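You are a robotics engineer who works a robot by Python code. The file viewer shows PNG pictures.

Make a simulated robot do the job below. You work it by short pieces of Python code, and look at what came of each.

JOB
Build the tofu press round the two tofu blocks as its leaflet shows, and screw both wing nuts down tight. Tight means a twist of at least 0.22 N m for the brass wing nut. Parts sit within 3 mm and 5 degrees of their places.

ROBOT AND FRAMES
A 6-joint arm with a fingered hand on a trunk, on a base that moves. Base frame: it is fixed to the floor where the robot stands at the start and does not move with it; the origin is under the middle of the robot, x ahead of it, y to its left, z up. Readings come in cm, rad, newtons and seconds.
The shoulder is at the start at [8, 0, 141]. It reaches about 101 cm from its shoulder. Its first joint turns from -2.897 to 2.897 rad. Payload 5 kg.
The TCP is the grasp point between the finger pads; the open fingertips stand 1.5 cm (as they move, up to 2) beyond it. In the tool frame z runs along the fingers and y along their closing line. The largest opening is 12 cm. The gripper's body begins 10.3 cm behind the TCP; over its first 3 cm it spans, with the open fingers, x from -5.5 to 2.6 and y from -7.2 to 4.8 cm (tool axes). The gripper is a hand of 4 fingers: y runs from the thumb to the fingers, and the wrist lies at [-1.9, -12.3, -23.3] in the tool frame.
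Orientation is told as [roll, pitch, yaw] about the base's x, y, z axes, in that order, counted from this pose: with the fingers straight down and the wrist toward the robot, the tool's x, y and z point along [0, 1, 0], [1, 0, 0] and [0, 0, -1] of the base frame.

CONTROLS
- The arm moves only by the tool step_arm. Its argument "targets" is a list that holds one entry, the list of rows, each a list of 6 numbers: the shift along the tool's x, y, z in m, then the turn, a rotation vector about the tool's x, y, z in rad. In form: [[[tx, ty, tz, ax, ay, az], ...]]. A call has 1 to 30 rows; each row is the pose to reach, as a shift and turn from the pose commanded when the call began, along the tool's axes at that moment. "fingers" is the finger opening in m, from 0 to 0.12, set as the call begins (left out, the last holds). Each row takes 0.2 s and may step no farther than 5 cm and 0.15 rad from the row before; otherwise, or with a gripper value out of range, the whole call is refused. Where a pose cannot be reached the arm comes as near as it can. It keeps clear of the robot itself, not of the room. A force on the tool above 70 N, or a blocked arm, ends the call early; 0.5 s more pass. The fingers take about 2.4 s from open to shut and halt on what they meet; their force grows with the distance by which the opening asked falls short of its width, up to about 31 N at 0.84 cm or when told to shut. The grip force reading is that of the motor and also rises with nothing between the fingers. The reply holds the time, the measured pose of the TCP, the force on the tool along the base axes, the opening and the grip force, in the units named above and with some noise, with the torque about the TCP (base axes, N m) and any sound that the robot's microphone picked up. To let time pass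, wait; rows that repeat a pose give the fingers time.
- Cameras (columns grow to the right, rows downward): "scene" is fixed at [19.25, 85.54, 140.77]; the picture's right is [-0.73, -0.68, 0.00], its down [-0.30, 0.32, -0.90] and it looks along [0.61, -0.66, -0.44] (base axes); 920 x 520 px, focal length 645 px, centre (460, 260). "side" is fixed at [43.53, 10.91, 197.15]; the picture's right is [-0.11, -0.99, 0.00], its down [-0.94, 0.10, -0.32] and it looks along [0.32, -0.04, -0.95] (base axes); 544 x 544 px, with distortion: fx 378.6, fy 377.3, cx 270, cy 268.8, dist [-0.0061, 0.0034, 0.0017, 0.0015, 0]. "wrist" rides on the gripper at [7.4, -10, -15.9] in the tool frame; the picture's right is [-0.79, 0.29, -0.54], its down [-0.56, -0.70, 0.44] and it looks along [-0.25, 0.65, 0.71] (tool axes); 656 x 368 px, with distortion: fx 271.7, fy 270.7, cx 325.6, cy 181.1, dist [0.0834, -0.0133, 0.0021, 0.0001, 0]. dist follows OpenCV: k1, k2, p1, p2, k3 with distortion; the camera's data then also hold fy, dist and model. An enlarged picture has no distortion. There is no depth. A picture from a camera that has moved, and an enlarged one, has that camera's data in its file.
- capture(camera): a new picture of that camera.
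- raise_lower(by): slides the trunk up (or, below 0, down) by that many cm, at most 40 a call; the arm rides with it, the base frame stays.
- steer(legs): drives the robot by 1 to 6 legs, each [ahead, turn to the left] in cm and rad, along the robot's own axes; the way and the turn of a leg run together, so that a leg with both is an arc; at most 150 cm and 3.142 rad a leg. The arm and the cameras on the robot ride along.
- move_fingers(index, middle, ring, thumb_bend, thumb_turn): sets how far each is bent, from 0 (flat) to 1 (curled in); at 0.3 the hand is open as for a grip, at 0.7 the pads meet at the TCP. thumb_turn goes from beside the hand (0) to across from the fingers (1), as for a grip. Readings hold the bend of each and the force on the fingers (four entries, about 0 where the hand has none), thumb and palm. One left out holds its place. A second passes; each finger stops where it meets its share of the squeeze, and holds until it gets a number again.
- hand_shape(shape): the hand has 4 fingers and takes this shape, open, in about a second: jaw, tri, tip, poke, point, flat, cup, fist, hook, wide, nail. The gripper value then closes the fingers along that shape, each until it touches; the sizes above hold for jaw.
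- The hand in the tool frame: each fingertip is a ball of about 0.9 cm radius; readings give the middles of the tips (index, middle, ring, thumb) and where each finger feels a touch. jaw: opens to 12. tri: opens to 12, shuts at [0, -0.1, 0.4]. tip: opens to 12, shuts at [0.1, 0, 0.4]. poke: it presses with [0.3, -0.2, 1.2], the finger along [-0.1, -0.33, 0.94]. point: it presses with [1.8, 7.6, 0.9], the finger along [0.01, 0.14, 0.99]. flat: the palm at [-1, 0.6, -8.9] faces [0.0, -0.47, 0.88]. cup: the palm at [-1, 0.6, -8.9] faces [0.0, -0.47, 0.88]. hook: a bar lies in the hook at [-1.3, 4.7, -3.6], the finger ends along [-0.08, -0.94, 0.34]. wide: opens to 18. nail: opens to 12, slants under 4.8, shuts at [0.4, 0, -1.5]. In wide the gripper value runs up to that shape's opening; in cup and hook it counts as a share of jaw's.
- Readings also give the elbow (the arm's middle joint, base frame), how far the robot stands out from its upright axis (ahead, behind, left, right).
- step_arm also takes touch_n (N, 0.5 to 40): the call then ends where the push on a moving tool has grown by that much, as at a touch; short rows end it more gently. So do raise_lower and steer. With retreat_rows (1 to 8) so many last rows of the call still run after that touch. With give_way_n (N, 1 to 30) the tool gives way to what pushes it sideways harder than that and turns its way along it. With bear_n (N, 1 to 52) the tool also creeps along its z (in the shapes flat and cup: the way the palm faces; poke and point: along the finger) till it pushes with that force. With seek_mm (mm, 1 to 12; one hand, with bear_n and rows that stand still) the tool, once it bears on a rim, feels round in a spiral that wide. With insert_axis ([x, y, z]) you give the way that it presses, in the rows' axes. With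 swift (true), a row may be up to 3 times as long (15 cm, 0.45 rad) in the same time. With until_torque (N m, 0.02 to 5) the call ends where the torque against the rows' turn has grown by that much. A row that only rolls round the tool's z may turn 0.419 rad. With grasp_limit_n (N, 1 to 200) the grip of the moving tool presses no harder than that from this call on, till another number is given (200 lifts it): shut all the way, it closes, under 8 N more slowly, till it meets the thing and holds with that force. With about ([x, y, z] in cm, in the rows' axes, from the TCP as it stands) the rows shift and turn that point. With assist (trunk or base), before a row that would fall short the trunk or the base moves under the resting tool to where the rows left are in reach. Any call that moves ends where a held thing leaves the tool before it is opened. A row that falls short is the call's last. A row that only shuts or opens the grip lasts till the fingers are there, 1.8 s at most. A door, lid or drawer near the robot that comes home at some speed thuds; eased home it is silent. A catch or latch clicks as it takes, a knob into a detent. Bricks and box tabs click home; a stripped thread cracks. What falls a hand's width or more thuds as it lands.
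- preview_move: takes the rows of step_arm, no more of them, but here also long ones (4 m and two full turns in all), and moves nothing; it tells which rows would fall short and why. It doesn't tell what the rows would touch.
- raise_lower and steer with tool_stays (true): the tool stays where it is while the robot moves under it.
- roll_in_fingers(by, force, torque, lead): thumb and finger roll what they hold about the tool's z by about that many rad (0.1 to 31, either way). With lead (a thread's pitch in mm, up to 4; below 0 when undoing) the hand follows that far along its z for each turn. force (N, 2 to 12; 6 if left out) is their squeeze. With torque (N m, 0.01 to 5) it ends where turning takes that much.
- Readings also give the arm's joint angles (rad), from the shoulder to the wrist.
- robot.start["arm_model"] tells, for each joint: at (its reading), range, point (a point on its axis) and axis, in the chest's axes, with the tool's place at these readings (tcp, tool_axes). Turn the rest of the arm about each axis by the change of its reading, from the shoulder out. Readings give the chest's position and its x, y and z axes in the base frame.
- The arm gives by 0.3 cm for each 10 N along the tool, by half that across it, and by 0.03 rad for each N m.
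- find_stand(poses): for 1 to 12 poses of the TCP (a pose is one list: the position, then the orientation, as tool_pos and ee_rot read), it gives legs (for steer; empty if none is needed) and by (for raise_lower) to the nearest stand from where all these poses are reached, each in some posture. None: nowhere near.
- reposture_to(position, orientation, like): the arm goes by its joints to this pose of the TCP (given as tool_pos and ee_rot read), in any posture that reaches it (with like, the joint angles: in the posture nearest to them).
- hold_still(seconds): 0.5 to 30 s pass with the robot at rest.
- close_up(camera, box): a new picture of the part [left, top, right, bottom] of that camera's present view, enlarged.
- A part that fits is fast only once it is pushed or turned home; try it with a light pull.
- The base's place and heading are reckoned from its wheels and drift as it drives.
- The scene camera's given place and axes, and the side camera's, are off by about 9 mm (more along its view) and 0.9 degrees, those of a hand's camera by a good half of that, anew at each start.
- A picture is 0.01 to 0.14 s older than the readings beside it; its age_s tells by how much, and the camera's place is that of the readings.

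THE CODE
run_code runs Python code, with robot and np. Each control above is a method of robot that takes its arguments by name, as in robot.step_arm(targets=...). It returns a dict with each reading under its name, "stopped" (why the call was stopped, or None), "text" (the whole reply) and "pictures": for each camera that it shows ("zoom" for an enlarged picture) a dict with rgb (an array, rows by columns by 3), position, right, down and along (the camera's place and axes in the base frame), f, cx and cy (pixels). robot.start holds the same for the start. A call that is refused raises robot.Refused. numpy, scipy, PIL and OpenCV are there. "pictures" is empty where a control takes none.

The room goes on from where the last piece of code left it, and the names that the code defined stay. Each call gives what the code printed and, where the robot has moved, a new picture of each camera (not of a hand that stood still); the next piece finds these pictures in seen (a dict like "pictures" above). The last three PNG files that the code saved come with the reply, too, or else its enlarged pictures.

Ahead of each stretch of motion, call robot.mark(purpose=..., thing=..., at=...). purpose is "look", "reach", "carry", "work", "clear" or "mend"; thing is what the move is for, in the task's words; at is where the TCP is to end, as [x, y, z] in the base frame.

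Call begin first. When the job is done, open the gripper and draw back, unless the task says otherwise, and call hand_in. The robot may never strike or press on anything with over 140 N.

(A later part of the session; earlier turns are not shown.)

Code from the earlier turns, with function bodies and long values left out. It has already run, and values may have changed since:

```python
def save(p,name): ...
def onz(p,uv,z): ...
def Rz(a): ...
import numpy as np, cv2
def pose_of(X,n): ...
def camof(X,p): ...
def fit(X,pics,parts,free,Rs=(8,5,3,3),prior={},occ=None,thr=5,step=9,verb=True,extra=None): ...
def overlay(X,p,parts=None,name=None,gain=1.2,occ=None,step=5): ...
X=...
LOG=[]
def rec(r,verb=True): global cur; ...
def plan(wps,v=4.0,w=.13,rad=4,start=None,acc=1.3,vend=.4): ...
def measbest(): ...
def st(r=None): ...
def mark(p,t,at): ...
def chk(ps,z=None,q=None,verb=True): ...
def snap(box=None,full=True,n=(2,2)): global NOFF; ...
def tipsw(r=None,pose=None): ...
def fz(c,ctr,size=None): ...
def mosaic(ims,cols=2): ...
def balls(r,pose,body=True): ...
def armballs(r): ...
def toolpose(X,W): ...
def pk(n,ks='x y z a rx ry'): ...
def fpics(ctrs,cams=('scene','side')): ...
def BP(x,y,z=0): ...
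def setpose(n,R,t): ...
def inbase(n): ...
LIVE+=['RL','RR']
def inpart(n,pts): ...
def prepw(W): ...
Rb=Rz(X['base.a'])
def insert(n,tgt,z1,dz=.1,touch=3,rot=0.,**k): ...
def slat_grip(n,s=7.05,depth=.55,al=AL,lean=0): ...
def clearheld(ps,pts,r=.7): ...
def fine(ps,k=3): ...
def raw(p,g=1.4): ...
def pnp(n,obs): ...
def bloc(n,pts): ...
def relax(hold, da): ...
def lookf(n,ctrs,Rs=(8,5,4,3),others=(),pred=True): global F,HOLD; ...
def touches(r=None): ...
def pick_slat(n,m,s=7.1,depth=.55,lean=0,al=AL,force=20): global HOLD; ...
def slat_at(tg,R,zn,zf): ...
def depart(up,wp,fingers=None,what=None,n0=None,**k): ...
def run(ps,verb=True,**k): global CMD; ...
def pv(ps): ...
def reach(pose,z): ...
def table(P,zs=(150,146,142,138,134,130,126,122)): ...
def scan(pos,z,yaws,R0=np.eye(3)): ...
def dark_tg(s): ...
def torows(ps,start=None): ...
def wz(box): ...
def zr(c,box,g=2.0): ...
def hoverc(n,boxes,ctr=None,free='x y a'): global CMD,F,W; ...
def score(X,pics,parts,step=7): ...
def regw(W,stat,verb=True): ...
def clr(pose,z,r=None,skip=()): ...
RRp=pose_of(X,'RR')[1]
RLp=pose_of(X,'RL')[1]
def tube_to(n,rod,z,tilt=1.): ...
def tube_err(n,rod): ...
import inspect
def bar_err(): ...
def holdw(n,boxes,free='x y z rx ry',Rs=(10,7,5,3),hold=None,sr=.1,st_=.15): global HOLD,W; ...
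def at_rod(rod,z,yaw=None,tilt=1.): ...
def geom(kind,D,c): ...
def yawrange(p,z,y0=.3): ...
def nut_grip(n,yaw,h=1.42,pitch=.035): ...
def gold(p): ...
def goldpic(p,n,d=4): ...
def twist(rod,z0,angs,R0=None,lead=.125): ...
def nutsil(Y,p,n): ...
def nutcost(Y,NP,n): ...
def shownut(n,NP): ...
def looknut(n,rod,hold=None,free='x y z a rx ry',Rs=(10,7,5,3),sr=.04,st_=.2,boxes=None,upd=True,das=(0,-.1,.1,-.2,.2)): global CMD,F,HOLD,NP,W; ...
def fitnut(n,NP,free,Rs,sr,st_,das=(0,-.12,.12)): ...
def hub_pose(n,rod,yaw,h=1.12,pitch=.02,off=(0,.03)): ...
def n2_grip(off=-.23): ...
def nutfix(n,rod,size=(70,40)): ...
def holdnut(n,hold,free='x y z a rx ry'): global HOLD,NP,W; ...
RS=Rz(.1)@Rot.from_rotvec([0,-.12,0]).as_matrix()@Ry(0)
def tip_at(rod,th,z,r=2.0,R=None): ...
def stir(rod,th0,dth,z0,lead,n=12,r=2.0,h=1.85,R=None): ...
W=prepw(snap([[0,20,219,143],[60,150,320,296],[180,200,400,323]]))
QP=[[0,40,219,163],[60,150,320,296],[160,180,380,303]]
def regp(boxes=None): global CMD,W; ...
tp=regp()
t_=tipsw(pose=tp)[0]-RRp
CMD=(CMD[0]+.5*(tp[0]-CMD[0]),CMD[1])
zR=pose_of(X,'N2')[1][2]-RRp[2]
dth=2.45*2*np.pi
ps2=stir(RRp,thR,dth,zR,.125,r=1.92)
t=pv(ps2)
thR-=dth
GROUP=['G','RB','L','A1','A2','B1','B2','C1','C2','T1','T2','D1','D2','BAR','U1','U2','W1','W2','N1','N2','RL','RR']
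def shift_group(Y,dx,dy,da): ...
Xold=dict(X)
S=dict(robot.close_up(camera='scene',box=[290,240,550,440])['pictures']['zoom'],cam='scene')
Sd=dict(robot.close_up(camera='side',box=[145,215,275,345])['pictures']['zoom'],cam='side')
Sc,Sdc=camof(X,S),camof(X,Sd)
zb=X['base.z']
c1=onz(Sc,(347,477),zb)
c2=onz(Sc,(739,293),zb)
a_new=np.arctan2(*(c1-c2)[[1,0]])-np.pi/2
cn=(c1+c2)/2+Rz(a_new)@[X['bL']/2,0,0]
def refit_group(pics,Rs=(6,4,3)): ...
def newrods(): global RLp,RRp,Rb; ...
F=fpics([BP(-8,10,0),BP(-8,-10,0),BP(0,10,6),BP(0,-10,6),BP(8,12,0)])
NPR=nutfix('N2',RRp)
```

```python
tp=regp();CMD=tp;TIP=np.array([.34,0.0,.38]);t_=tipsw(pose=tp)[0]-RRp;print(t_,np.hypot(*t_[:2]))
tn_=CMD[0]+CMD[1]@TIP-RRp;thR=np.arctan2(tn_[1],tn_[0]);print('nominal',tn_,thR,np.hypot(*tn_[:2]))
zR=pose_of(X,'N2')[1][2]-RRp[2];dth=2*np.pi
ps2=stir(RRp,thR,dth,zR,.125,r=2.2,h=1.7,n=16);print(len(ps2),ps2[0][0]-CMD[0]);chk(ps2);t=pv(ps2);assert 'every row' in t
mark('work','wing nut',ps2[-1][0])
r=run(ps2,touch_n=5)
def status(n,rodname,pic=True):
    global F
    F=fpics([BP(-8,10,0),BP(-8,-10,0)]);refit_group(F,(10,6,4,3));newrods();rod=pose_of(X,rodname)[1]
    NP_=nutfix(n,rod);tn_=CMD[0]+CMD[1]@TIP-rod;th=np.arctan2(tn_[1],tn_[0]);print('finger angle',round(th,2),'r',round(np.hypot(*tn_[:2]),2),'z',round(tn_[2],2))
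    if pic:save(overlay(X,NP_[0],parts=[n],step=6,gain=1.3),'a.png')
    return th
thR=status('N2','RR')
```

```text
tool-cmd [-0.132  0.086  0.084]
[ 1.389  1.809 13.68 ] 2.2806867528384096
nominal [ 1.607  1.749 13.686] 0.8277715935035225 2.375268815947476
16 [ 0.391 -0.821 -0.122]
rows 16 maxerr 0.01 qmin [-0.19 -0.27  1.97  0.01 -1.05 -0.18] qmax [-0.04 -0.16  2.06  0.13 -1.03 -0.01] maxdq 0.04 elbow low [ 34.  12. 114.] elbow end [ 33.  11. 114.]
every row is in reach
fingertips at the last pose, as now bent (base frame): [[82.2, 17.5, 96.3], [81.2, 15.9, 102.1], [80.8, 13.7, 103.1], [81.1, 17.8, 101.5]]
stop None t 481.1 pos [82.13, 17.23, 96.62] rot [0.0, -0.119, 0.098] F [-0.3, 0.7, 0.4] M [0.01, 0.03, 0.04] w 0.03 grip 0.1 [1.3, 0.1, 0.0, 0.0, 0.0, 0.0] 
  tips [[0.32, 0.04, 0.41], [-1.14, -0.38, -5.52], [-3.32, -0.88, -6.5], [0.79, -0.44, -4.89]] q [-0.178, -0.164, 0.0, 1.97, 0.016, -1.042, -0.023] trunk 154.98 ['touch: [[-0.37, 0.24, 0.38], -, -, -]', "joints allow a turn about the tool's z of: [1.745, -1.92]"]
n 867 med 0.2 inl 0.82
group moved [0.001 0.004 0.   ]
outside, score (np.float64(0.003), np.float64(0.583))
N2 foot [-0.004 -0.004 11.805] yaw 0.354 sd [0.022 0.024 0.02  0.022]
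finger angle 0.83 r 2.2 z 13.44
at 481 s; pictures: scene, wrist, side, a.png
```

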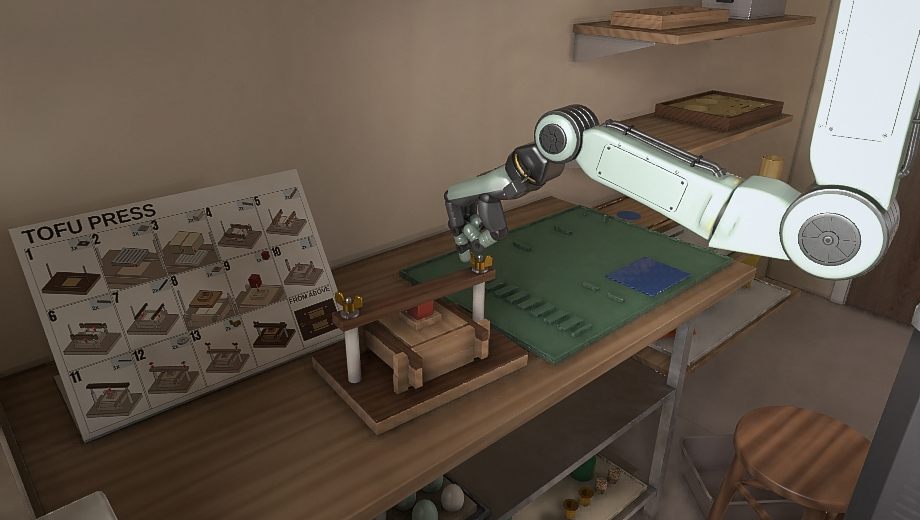

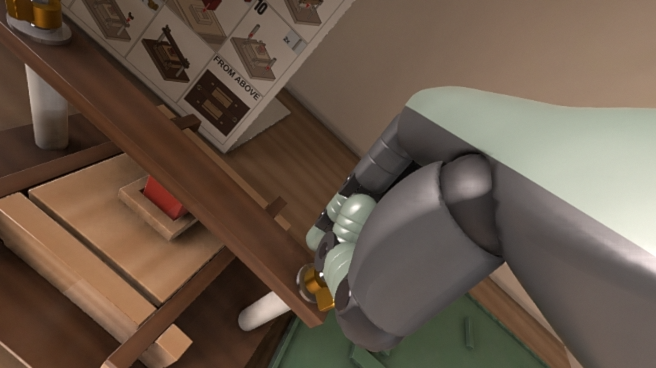

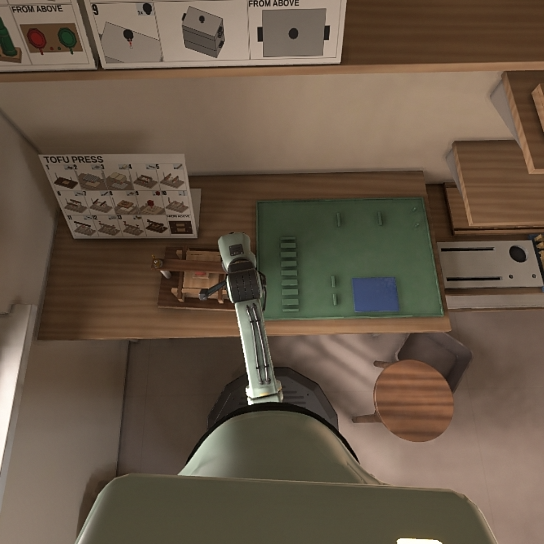

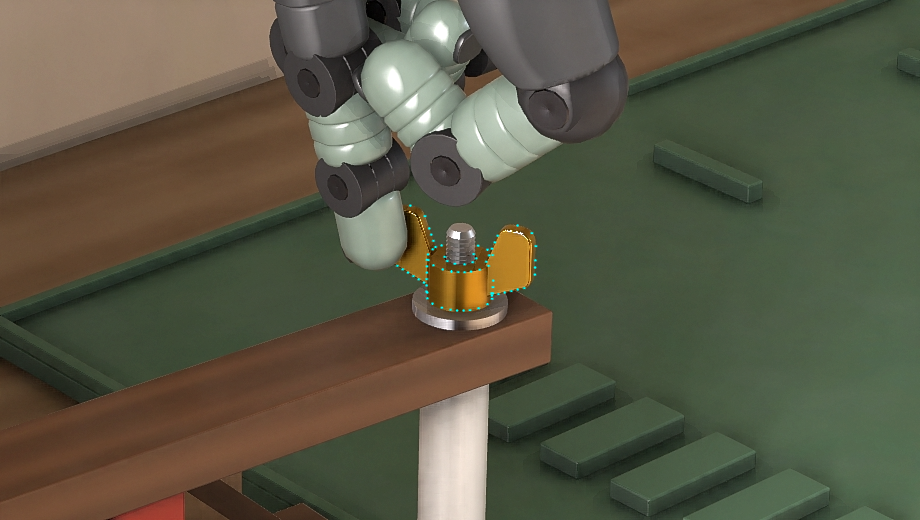

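```python
def probe(n,rod):
    tp=regp();t_=tipsw(pose=tp)[0]-rod;c=pose_of(X,n)[1]+[0,0,1]
    NP_=[goldpic(W[3],n),goldpic(fz('scene',c),n)]
    X[n+'.rx']=X[n+'.ry']=0.;X[n+'.x'],X[n+'.y']=rod[:2]
    fitnut(n,NP_[1:],'z a',(20,14,10,7,5,3),.04,.1,das=np.arange(0,np.pi,.2))
    a_=X[n+'.a'];ft=np.arctan2(t_[1],t_[0]);lead_=(ft-a_)%np.pi
    s=f"tip r {np.hypot(*t_[:2]):.2f} ang {ft:.2f} h {t_[2]-(pose_of(X,n)[1][2]-rod[2]):.2f} | nut z {pose_of(X,n)[1][2]-rod[2]:.3f} yaw {a_%np.pi:.2f} behind {lead_:.2f} | F {cur['contact_force']} ff {cur['finger forces'][0]} tips {cur['fingertips'][0]}"
    if 'touch' in cur and cur['touch'][0] is not None and len(cur['touch'][0])==3:s+=' contact '+str(inpart(n,(tp[1]@np.array(cur['touch'][0])+tp[0])[None]).round(2))
    print(s);return np.array(overlay(X,NP_[1],parts=[n],step=6,gain=1.3))[90:400,290:630]
ims=[probe('N2',RRp)];zR=11.805
for k in range(4):
    dth=np.pi/2;ps2=stir(RRp,thR,dth,zR,.125,r=2.05,h=1.7,n=16)
    r=run(ps2,verb=False,touch_n=4.5);thR-=dth;zR-=.031
    ims.append(probe('N2',RRp))
    if r['stopped']:print(r['stopped']);break
while len(ims)<6:ims.append(ims[0]*0)
save(np.vstack([np.hstack(ims[:3]),np.hstack(ims[3:])]),'a.png')
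```

```text
tool-cmd [ 0.007  0.061 -0.032]
outside, score (np.float64(0.003), np.float64(0.624))
tip r 2.27 ang 0.82 h 1.58 | nut z 11.806 yaw 0.35 behind 0.47 | F [-0.3, 0.7, 0.4] ff 1.3 tips [0.32, 0.04, 0.41] contact [[-2.03 -0.31  1.63]]
tool-cmd [-0.003 -0.014 -0.027]
outside, score (np.float64(0.003), np.float64(0.657))
tip r 2.10 ang -0.74 h 1.63 | nut z 11.788 yaw 3.09 behind 2.45 | F [0.0, 0.5, 0.5] ff 0.0 tips [0.32, 0.04, 0.41]
tool-cmd [ 0.004 -0.041  0.003]
outside, score (np.float64(0.003), np.float64(0.625))
tip r 2.06 ang -2.28 h 1.63 | nut z 11.790 yaw 3.09 behind 0.92 | F [-0.4, -1.0, 0.1] ff 0.0 tips [0.32, 0.04, 0.41]
tool-cmd [-0.024 -0.011 -0.045]
outside, score (np.float64(0.0), np.float64(0.758))
tip r 2.17 ang 2.42 h 1.67 | nut z 11.731 yaw 1.58 behind 0.84 | F [-1.7, -0.8, -0.1] ff 1.3 tips [0.4, -0.09, 0.33] contact [[-1.93 -0.81  1.82]]
tool-cmd [-0.024 -0.042  0.042]
outside, score (np.float64(0.004), np.float64(0.53))
tip r 2.12 ang 0.77 h 1.66 | nut z 11.741 yaw 0.26 behind 0.51 | F [-1.2, 1.0, 0.3] ff 1.8 tips [0.33, 0.16, 0.42] contact [[1.78 0.37 1.78]]
at 488 s; pictures: scene, wrist, side, a.png
```

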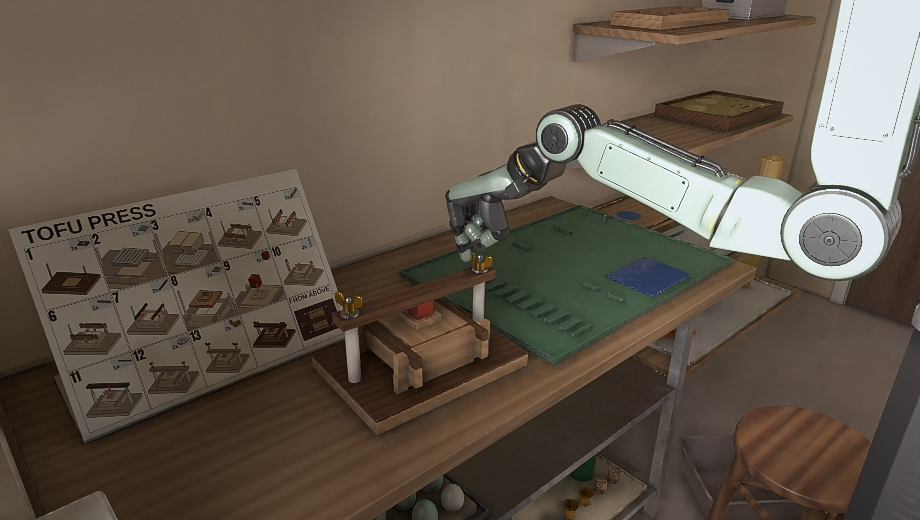

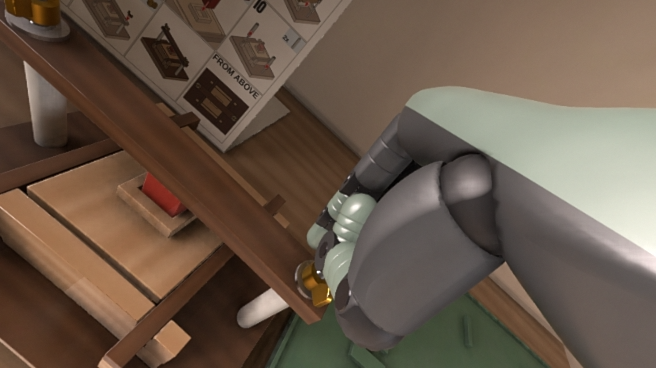

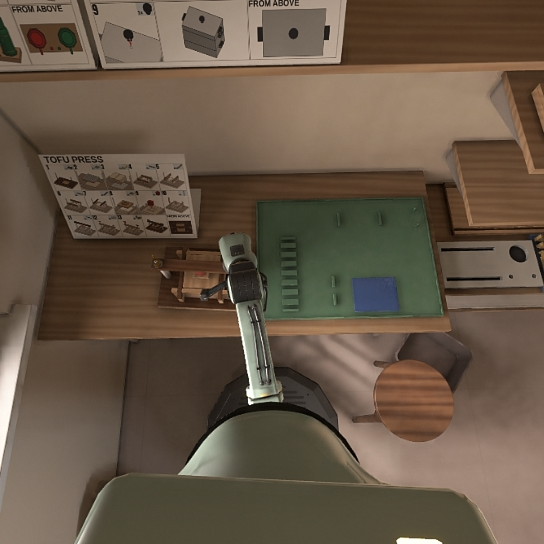

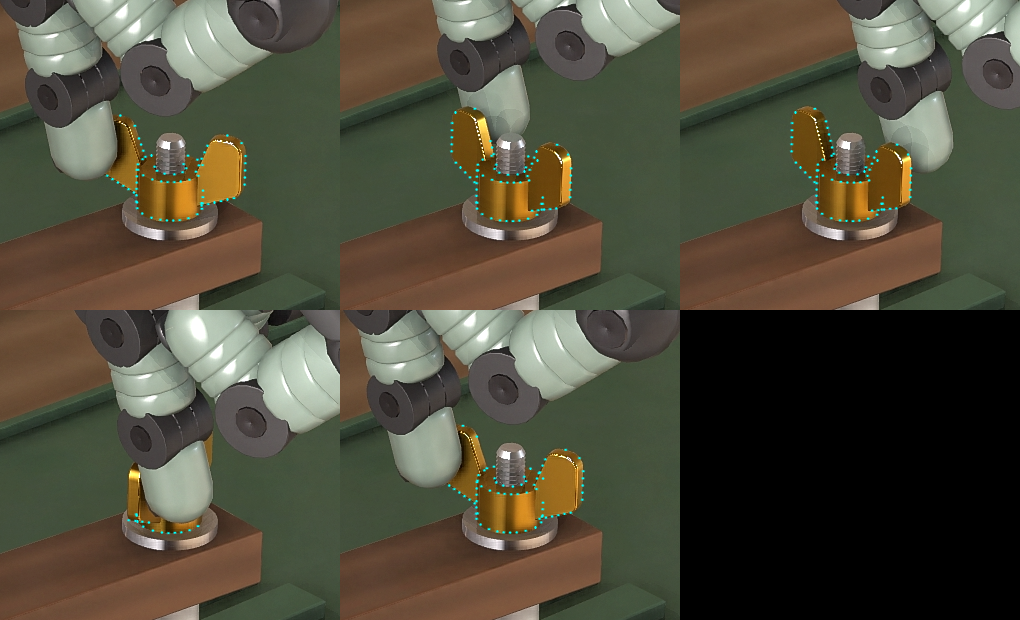

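```python
def stir(rod,th0,dth,z0,lead,n=16,r=1.97,h=1.7,R=None,dx=-.1):
    k=int(np.ceil(dth/(2*np.pi)*n-1e-6));return [tip_at(rod+[dx,0,0],th0-dth*i/k,z0+h-lead*dth*i/k/2/np.pi,r,R) for i in range(1,k+1)]
ims=[];zR=11.74
for dth in(1.6,3.0):
    ps2=stir(RRp,thR,dth,zR,.125);t=pv(ps2);assert 'every row' in t
    mark('work','wing nut',ps2[-1][0])
    r=run(ps2,verb=False,touch_n=4.5);thR-=dth;zR-=.125*dth/6.28
    ims.append(probe('N2',RRp))
    if r['stopped']:print(r['stopped']);break
save(np.hstack(ims),'a.png')
```

```text
every row is in reach
fingertips at the last pose, as now bent (base frame): [[82.1, 14.5, 96.3], [81.0, 12.9, 102.1], [80.6, 10.7, 103.0], [80.9, 14.8, 101.5]]
tool-cmd [0.006 0.013 0.18 ]
outside, score (np.float64(0.0), np.float64(0.661))
tip r 1.59 ang -0.62 h 1.91 | nut z 11.705 yaw 2.05 behind 0.48 | F [2.0, 0.4, -0.6] ff 2.5 tips [0.41, -0.43, 0.21] contact [[-1.42 -0.11  1.96]]
stopped in row 5: the force on the tool changed by as much as was asked; the commanded pose now lies on the row's line, as far along as the tool got
at 490 s; pictures: scene, wrist, side, a.png
```

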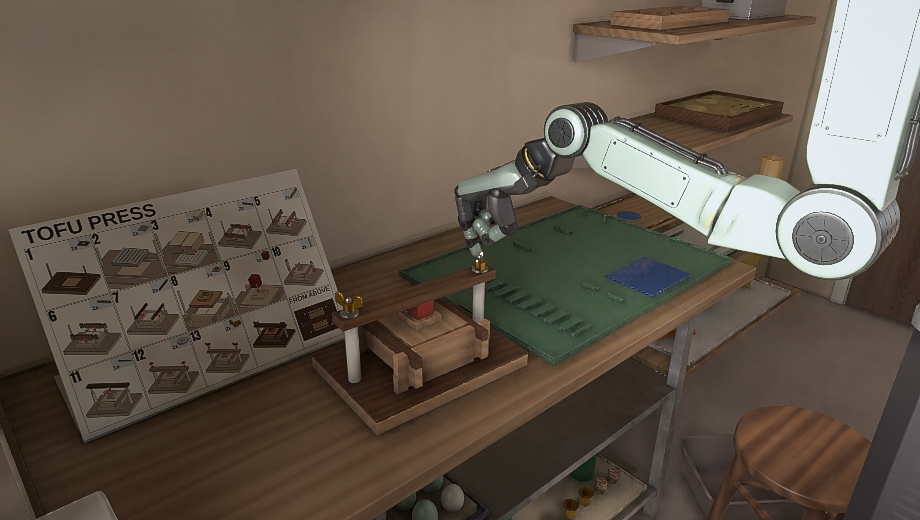

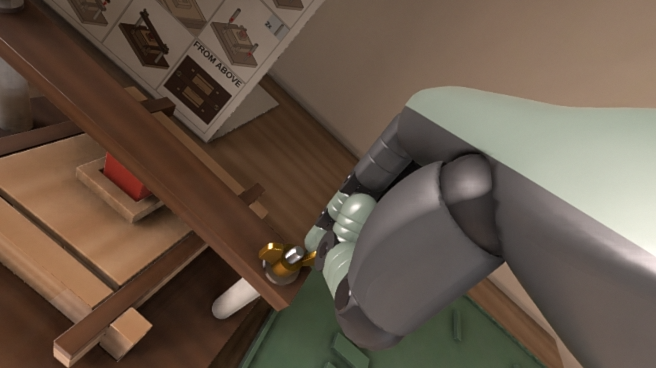

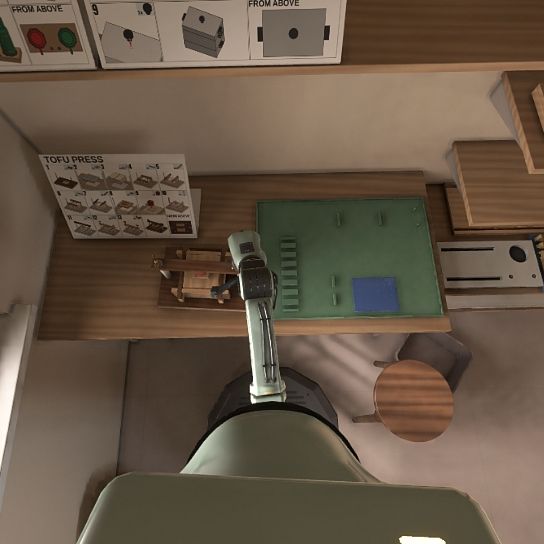

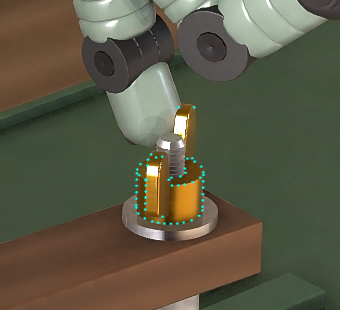

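```python
tp=regp();CMD=tp;tn_=CMD[0]+CMD[1]@TIP-RRp;thR=np.arctan2(tn_[1],tn_[0]);print(thR,np.hypot(*tn_[:2]))
ims=[];zR=11.705;tot=thR-(.47-2*np.pi)
for dth in(tot/2,tot/2):
    ps2=stir(RRp,thR,dth,zR,.125,r=2.03,dx=0);t=pv(ps2);assert 'every row' in t
    mark('work','wing nut',ps2[-1][0])
    r=run(ps2,verb=False,touch_n=5.5);thR-=dth;zR-=.125*dth/6.28
    ims.append(probe('N2',RRp))
    if r['stopped']:print(r['stopped']);break
save(np.hstack(ims),'a.png')
F=fpics([BP(-8,10,0),BP(-8,-10,0)]);refit_group(F,(10,6,4,3));newrods()
save(raw(fz('scene',RRp+[0,0,11],90),1.4),'b.png')
```

```text
tool-cmd [0.018 0.016 0.168]
-0.4912638920558773 1.9993328499155754
every row is in reach
fingertips at the last pose, as now bent (base frame): [[78.1, 16.0, 96.3], [77.6, 14.3, 102.0], [77.2, 12.1, 102.9], [77.4, 16.2, 101.4]]
tool-cmd [-0.1   0.17  0.19]
outside, score (np.float64(0.0), np.float64(0.633))
tip r 1.49 ang -0.75 h 2.01 | nut z 11.698 yaw 1.91 behind 0.49 | F [5.1, 1.1, -1.8] ff 5.4 tips [0.49, -0.75, 0.05] contact [[1.43 0.13 1.99]]
stopped in row 2: the force on the tool changed by as much as was asked; the commanded pose now lies on the row's line, as far along as the tool got
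n 919 med 0.2 inl 0.83
group moved [-0.001 -0.001 -0.   ]
at 491 s; pictures: scene, wrist, side, a.png, b.png
```

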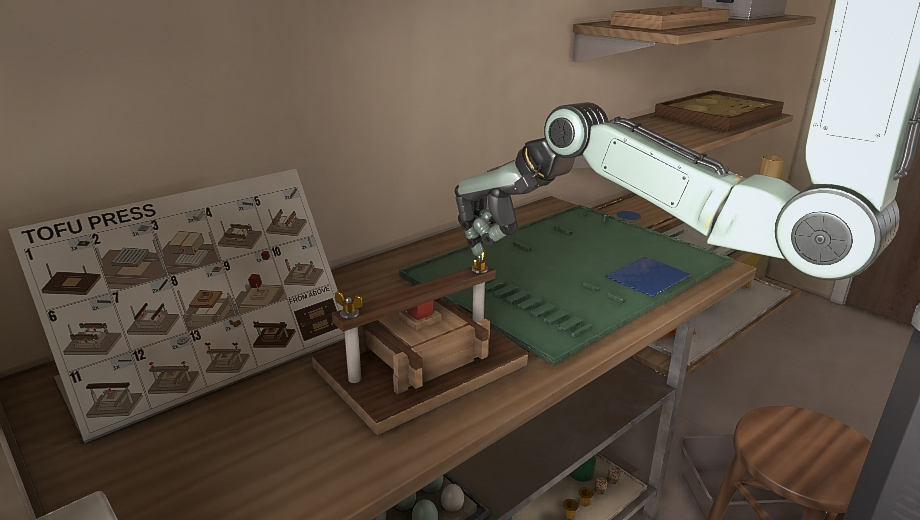

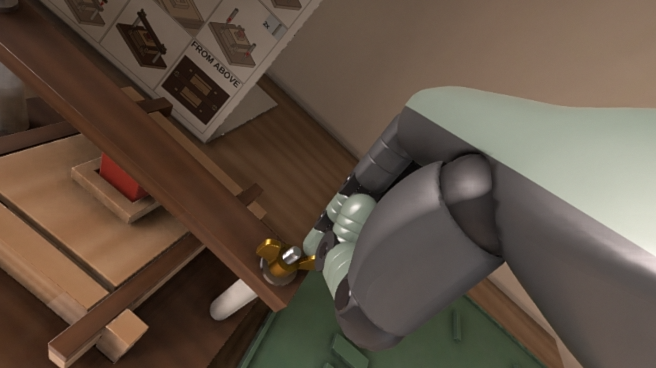

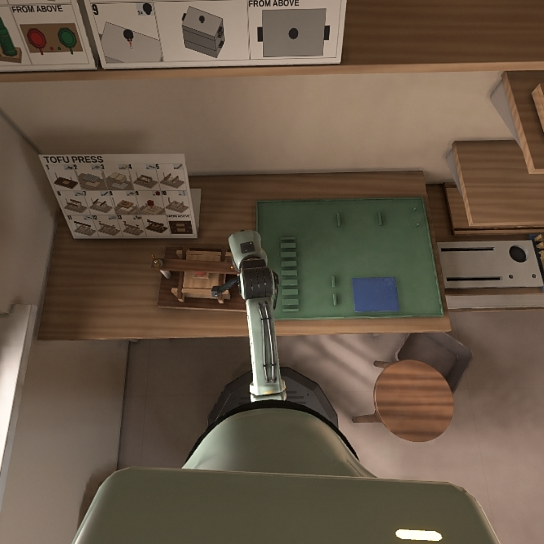

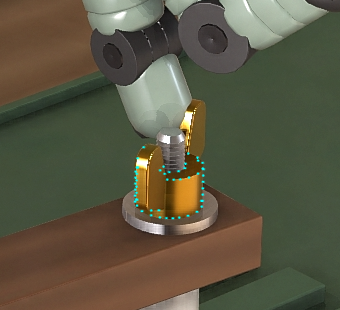

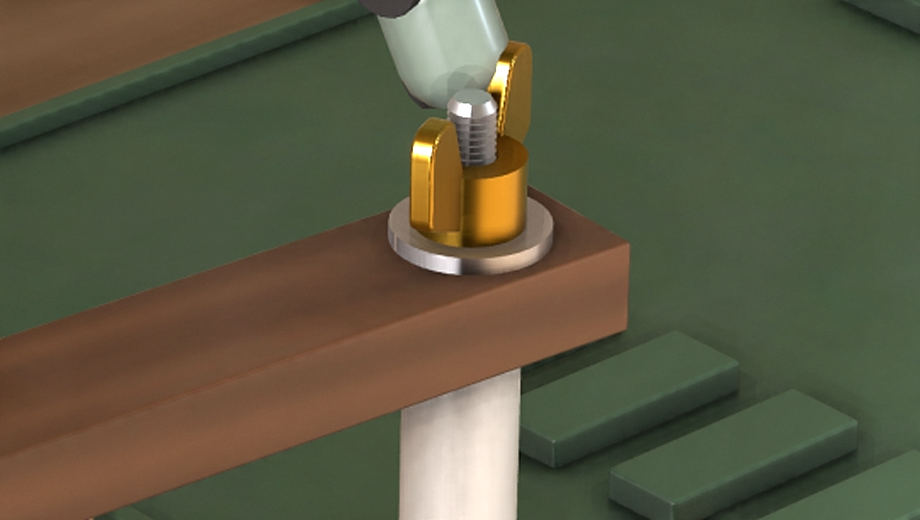

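```python
for l in LOG[-13:]:print(l['t'],l['shape'],l['bend'],l['fingertips'][0],l['finger forces'][0],l['finger_force'],l['gripper_width'],l['moment'])
W=prepw(snap([[245,225,335,295]]));save(raw(W[1],1.4),'a.png')
save(raw(fz('scene',RRp+[0,0,11.7],50),1.5),'b.png')
F=fpics([RRp+[0,0,11],RLp+[0,0,11]]);Y=dict(X)
for n,fr in(('BAR','x y z rx ry a'),('W2','x y z'),('W1','x y z')):
    sd=fit(Y,F,[n],pk(n,fr),Rs=(5,3,3),step=5,verb=False,prior={k:(Y[k],.1) for k in pk(n,fr)});X.update({k:Y[k] for k in pk(n)});print(n,*inbase(n),np.array(list(sd.values())))
bar_err()
```

```text
457.5 tri [0.63, 0.64, 0.97, 0.62, 1.0] [1.13, 1.84, 0.43] 0.0 0.1 2.28 [0.0, 0.02, 0.0]
460.4 tri [0.63, 0.63, 0.95, 0.62, 1.0] [1.17, 2.05, 0.41] 0.0 0.1 2.43 [0.0, 0.02, 0.03]
462.0 poke [0.67, 0.9, 0.92, 1.0, 0.95] [0.24, 0.69, 0.56] 0.1 0.1 0.03 [0.0, -0.01, -0.01]
463.5 poke [0.71, 0.93, 0.95, 1.0, 1.0] [0.37, 0.1, 0.46] 0.1 0.1 0.03 [-0.02, -0.01, -0.02]
468.2 poke [0.71, 0.93, 0.95, 1.0, 1.0] [0.26, 0.17, 0.37] 1.9 0.1 0.03 [0.0, -0.01, -0.02]
475.2 poke [0.72, 0.93, 0.95, 1.0, 1.0] [0.42, -0.21, 0.36] 1.7 0.1 0.03 [0.02, -0.02, -0.01]
481.1 poke [0.71, 0.93, 0.95, 1.0, 1.0] [0.32, 0.04, 0.41] 1.3 0.1 0.03 [0.01, 0.03, 0.04]
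482.9 poke [0.71, 0.93, 0.95, 1.0, 1.0] [0.32, 0.04, 0.41] 0.0 0.1 0.03 [0.03, 0.01, -0.02]
484.7 poke [0.71, 0.93, 0.95, 1.0, 1.0] [0.32, 0.04, 0.41] 0.0 0.1 0.03 [0.01, 0.01, 0.0]
486.5 poke [0.71, 0.93, 0.95, 1.0, 1.0] [0.4, -0.09, 0.33] 1.3 0.0 0.03 [0.04, 0.01, 0.0]
488.3 poke [0.7, 0.93, 0.95, 1.0, 1.0] [0.33, 0.16, 0.42] 1.8 0.1 0.03 [0.04, 0.02, 0.01]
490.2 poke [0.73, 0.93, 0.95, 1.0, 1.0] [0.41, -0.43, 0.21] 2.5 0.0 0.03 [0.01, -0.03, 0.0]
491.2 poke [0.73, 0.93, 0.95, 1.0, 1.0] [0.49, -0.75, 0.05] 5.4 0.1 0.03 [-0.01, -0.03, -0.04]
BAR [ 0.065 -0.042  9.829] [-0.001 -0.014  3.137] [0.011 0.015 0.009 0.001 0.003 0.001]
W2 [  0.001 -11.834  11.393] [0.    0.    0.094] [0.061 0.07  0.047]
W1 [ 0.019 11.795 11.419] [0.    0.    0.094] [0.031 0.023 0.026]
hole [ 0.132 -0.056  9.843]
hole [ 0.015 -0.053  9.815]
up [ 0.014 -0.004]
at 491 s; pictures: a.png, b.png
```

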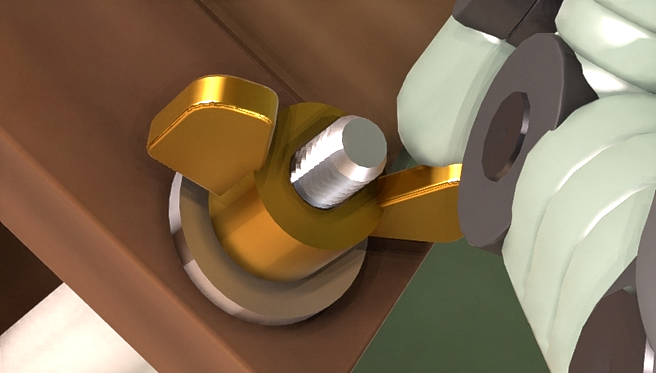

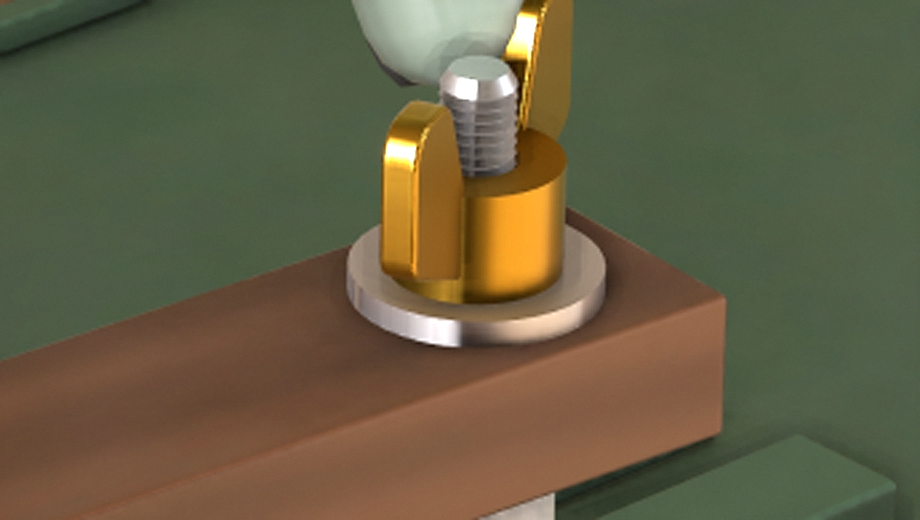

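```python
tp=regp();CMD=tp;c=CMD
zL=pose_of(X,'N1')[1][2]-RLp[2];thL=X['N1.a']%np.pi+np.pi+.95;print(zL,thL)
e0=tip_at(RLp,thL,zL+1.7,r=2.05)
wps=[(c[0]+[.9,.3,.3],RS),(c[0]+[1.1,.5,3.6],RS),(e0[0]+[0,0,3.4],RS),e0]
ps=plan(wps,v=3.4,w=.06,rad=1.0,acc=.9,vend=.5);print(len(ps),[p[0].round(1) for p in ps]);t=pv(ps);assert 'every row' in t
mark('reach','wing nut',e0[0]);run(ps)
QP=[[100,200,319,323],[130,245,349,368],[200,140,460,286]]
im=probe('N1',RLp);save(im,'a.png');save(mosaic([overlay(X,p,step=10) for p in W[1:]]),'c.png')
NPR=nutfix('N2',RRp)
```

```text
tool-cmd [-0.024  0.119  0.158]
12.196629956486703 4.461058978347307
13 [array([83.2, 14.7, 97.1]), array([83.5, 14.9, 98.8]), array([ 83.6,  16.3, 100.3]), array([ 83.6,  19.4, 100.4]), array([ 83.7,  22.5, 100.4]), array([ 83.7,  25.7, 100.4]), array([ 83.8,  28.9, 100.5]), array([ 83.8,  31.9, 100.5]), array([ 83.9,  34.4, 100.5]), array([ 83.9,  36.5, 100.4]), array([83.9, 36.9, 99. ]), array([83.9, 36.9, 97.8]), array([83.9, 36.9, 97.2])]
every row is in reach
fingertips at the last pose, as now bent (base frame): [[82.9, 37.2, 96.9], [82.7, 35.6, 102.5], [82.3, 33.3, 103.4], [82.6, 37.5, 101.9]]
stop None t 494.1 pos [83.58, 36.93, 97.1] rot [0.003, -0.119, 0.11] F [-0.5, -0.4, 0.6] M [-0.05, -0.01, -0.02] w 0.03 grip 0.0 [0.0, 0.1, 0.0, 0.0, 0.1, 0.0] 
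  tips [[0.3, 0.08, 0.35], [-1.14, -0.38, -5.52], [-3.32, -0.88, -6.5], [0.79, -0.44, -4.89]] q [-0.691, 0.035, 0.0, 1.778, -0.36, -1.134, 0.518] trunk 154.95 ["joints allow a turn about the tool's z of: [1.745, -2.793]"]
tool-cmd [-0.391  0.008 -0.046]
outside, score (np.float64(0.007), np.float64(0.647))
tip r 2.17 ang -1.96 h 1.69 | nut z 12.200 yaw 0.37 behind 0.81 | F [-0.5, -0.4, 0.6] ff 0.0 tips [0.3, 0.08, 0.35]
outside, score (np.float64(0.029), np.float64(0.714))
N2 foot [ 0.007  0.002 11.708] yaw 1.922 sd [0.018 0.019 0.021 0.012]
at 494 s; pictures: scene, wrist, side, a.png, c.png
```

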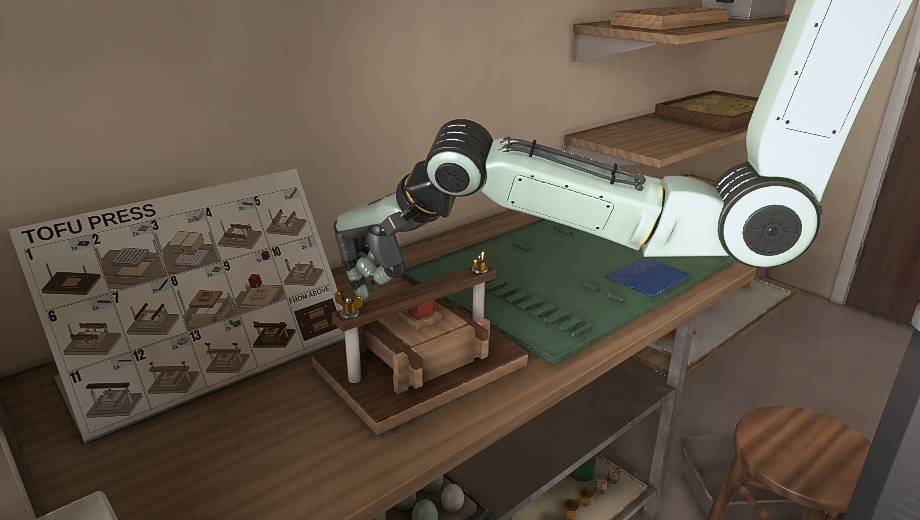

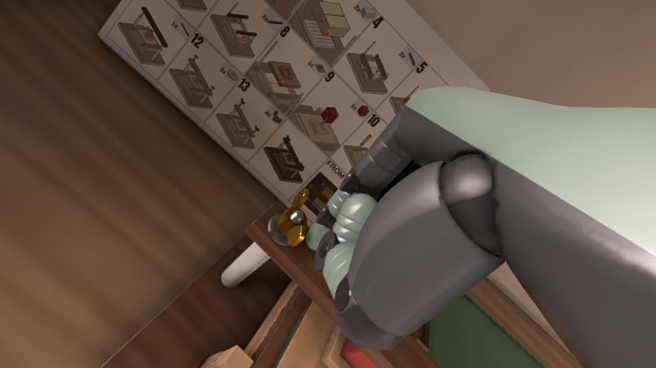

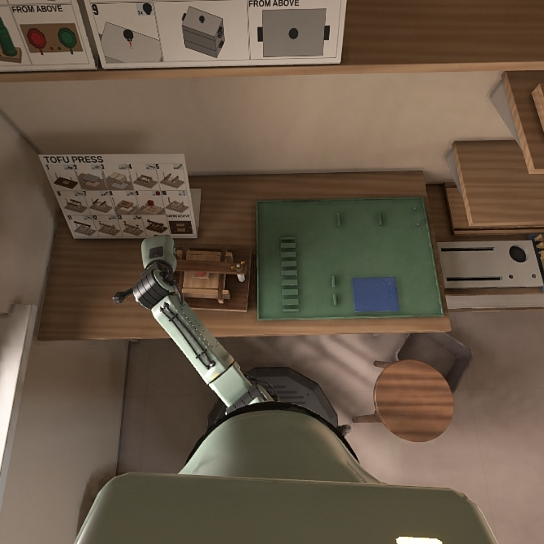

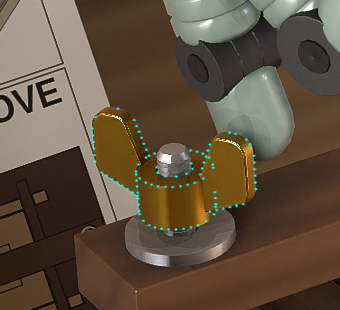

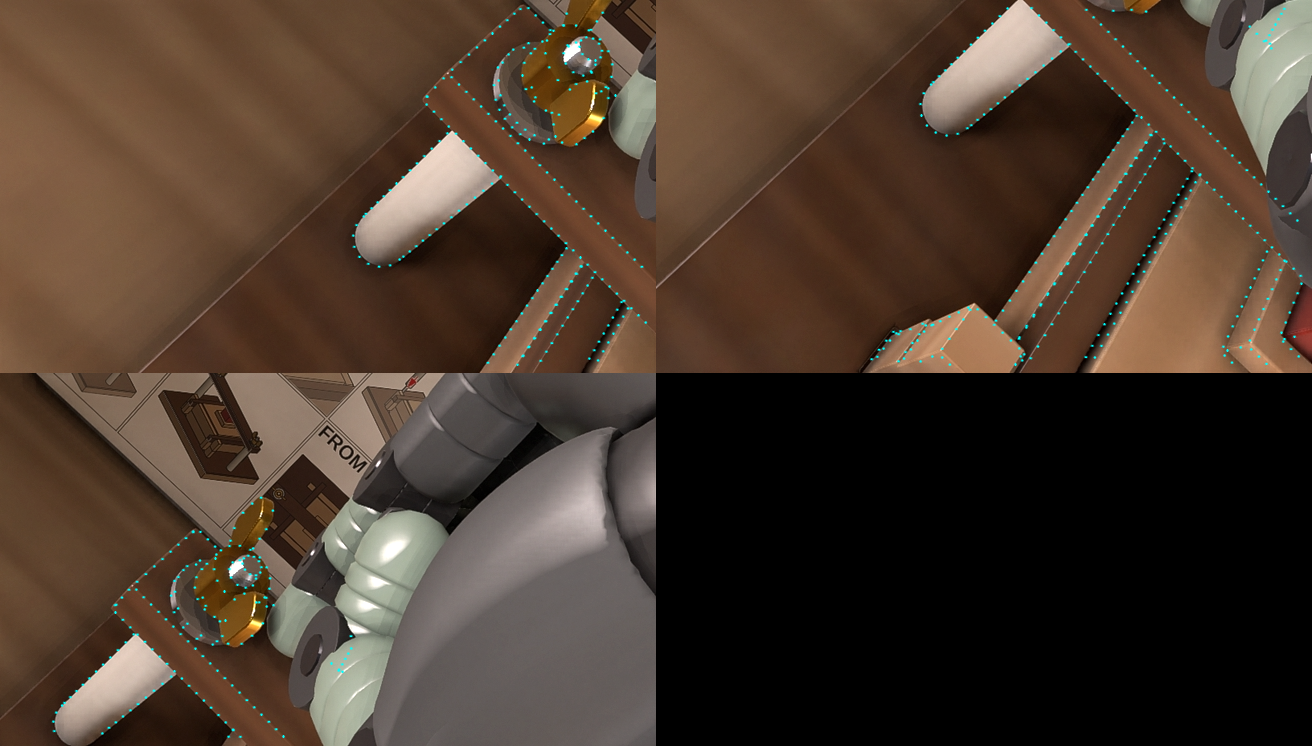

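```python
CMD=toolpose(X,W);TIP=np.array([.33,.03,.38]);tn_=CMD[0]+CMD[1]@TIP-RLp;thL=np.arctan2(tn_[1],tn_[0]);print(thL,np.hypot(*tn_[:2]))
dth=2*np.pi+.35
ps2=stir(RLp,thL,dth,zL+.03,.125,r=2.03,dx=-.03);t=pv(ps2);assert 'every row' in t
mark('work','wing nut',ps2[-1][0])
r=run(ps2,verb=False,touch_n=4.5);print(r['stopped'])
im=probe('N1',RLp);save(im,'a.png')
F=fpics([BP(-8,10,0),BP(-8,-10,0)]);refit_group(F,(10,6,4,3));newrods()
```

```text
-1.9857261113207665 2.1670523584630375
every row is in reach
fingertips at the last pose, as now bent (base frame): [[83.1, 37.7, 96.7], [82.1, 36.1, 102.4], [81.7, 33.9, 103.4], [82.0, 38.0, 101.8]]
stopped in row 4: the force on the tool changed by as much as was asked; the commanded pose now lies on the row's line, as far along as the tool got
tool-cmd [0.032 0.119 0.068]
outside, score (np.float64(0.0), np.float64(0.582))
tip r 2.17 ang -3.11 h 1.77 | nut z 12.156 yaw 2.16 behind 1.01 | F [-0.1, -0.1, -0.7] ff 0.0 tips [0.39, -0.01, 0.41]
n 968 med 0.19 inl 0.85
group moved [-0.001 -0.    -0.   ]
at 496 s; pictures: scene, wrist, side, a.png
```

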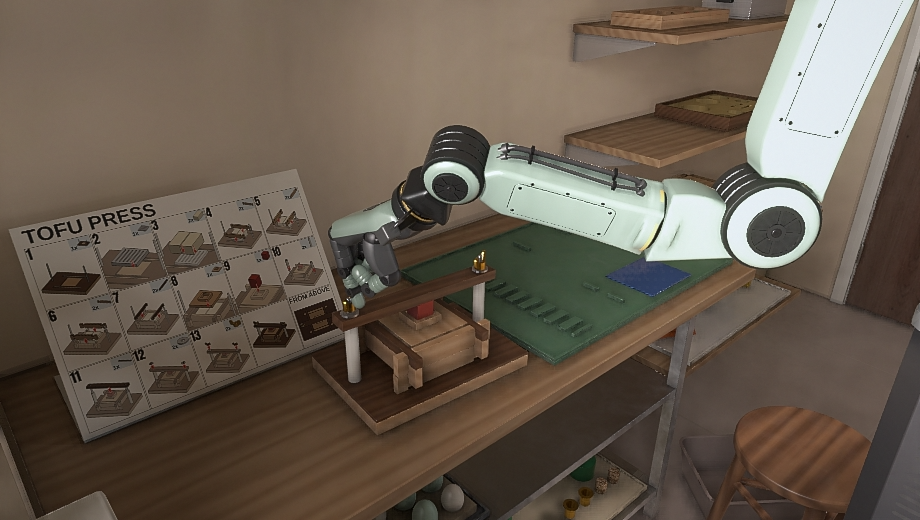

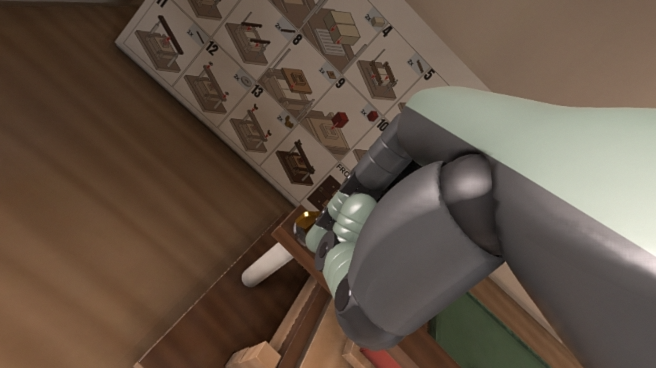

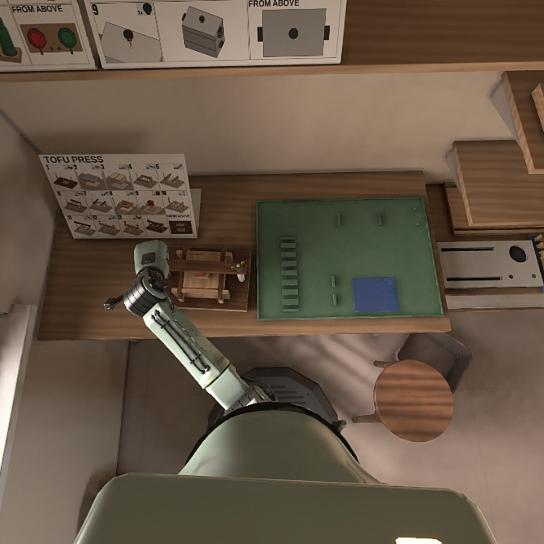

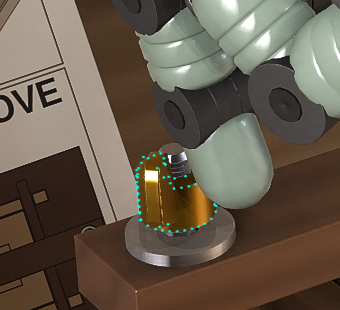

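```python
def spin(n,rodname,dth,guard=6.5,r=2.05,dx=-.05,reg=True):
    global CMD
    rod=pose_of(X,rodname)[1]
    if reg:tp=toolpose(X,W);CMD=(CMD[0]+.7*(tp[0]-CMD[0]),CMD[1])
    tn_=CMD[0]+CMD[1]@TIP-rod;th=np.arctan2(tn_[1],tn_[0]);z=pose_of(X,n)[1][2]-rod[2]
    ps2=stir(rod,th,dth,z,.125,r=r,dx=dx);t=robot.preview_move(targets=[torows(ps2)])['text'];assert 'every row' in t and len(ps2)<=30
    mark('work','wing nut',ps2[-1][0])
    r_=run(ps2,verb=False,touch_n=guard);print(len(ps2),'rows',r_['stopped'],r_['t'])
    if not r_['stopped']:X[n+'.z']-=.125*dth/6.28
    F=fpics([BP(-8,10,0),BP(-8,-10,0)]);refit_group(F,(10,6,4,3));newrods()
    save(probe(n,pose_of(X,rodname)[1]),'a.png');return r_
r=spin('N1','RL',5.2)
```

```text
14 rows None 500.6
n 916 med 0.19 inl 0.85
group moved [ 0.001 -0.    -0.   ]
tool-cmd [ 0.057 -0.083 -0.126]
outside, score (np.float64(0.008), np.float64(0.593))
tip r 2.51 ang -2.30 h 1.89 | nut z 12.078 yaw 0.48 behind 0.36 | F [-0.1, -1.3, -0.2] ff 1.5 tips [0.51, -0.77, -0.06] contact [[-2.07 -0.16  1.8 ]]
at 501 s; pictures: scene, wrist, side, a.png
```

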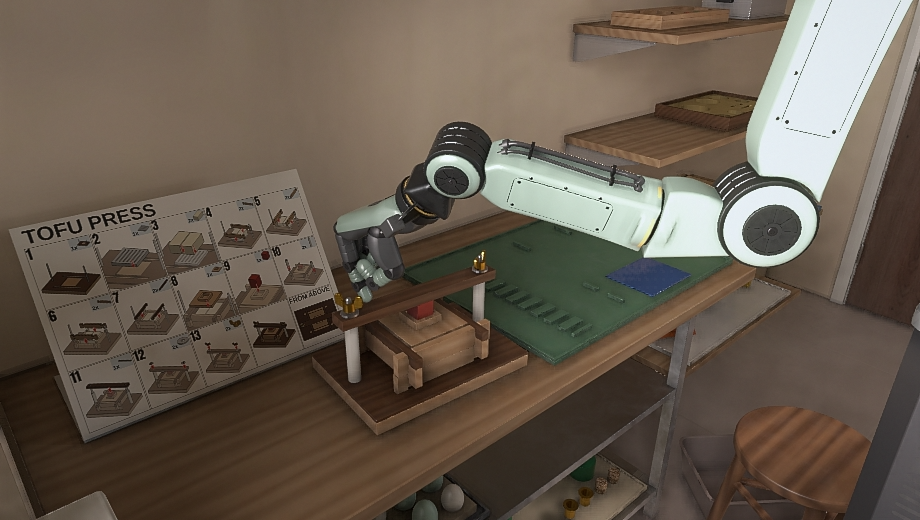

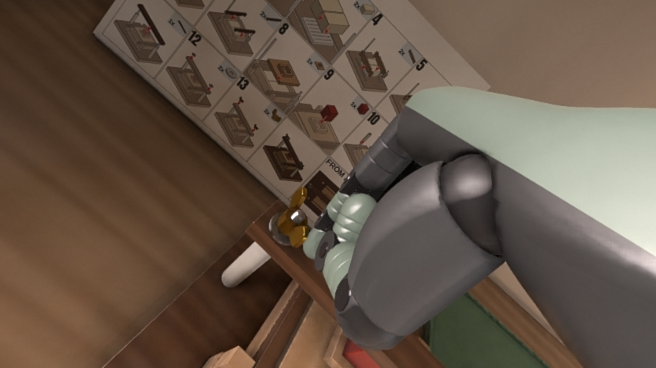

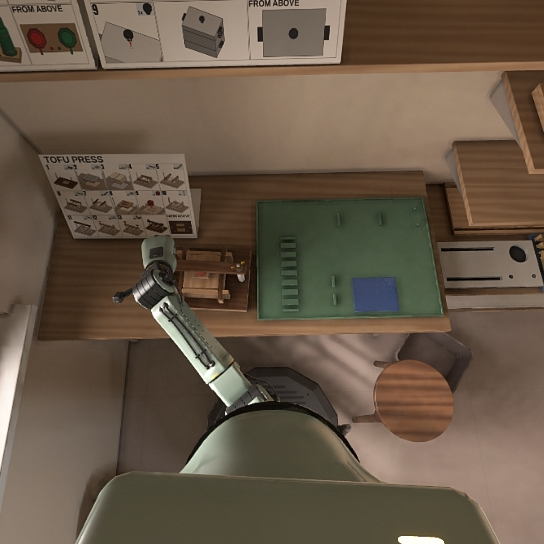

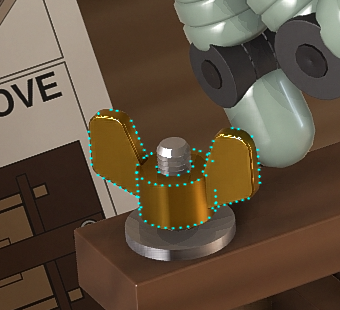

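```python
print(cur['bend'])
r=rec(robot.move_fingers(index=.71),False);st(r);print(r['bend'])
TIP=np.array(r['fingertips'][0]);save(probe('N1',RLp),'a.png')
```

```text
[0.74, 0.93, 0.95, 1.0, 1.0]
stop None t 501.9 pos [83.63, 36.89, 96.99] rot [0.001, -0.119, 0.1] F [-0.1, -0.4, 0.2] M [0.0, 0.0, 0.01] w 3.95 grip 0.1 [0.1, 0.1, 0.1, 0.0, 0.0, 0.0] 
  tips [[0.65, 0.63, 0.54], [-1.14, -0.38, -5.52], [-3.32, -0.88, -6.5], [0.79, -0.44, -4.89]] q [-0.696, 0.037, 0.0, 1.77, -0.37, -1.133, 0.534] trunk 154.95 ['mean force: [0.38, -0.36, 0.12]']
[0.7, 0.93, 0.95, 1.0, 1.0]
tool-cmd [ 0.03  -0.015 -0.089]
outside, score (np.float64(0.007), np.float64(0.647))
tip r 1.53 ang -1.75 h 1.50 | nut z 12.078 yaw 0.46 behind 0.93 | F [-0.1, -0.4, 0.2] ff 0.1 tips [0.65, 0.63, 0.54]
at 502 s; pictures: scene, wrist, side, a.png
```

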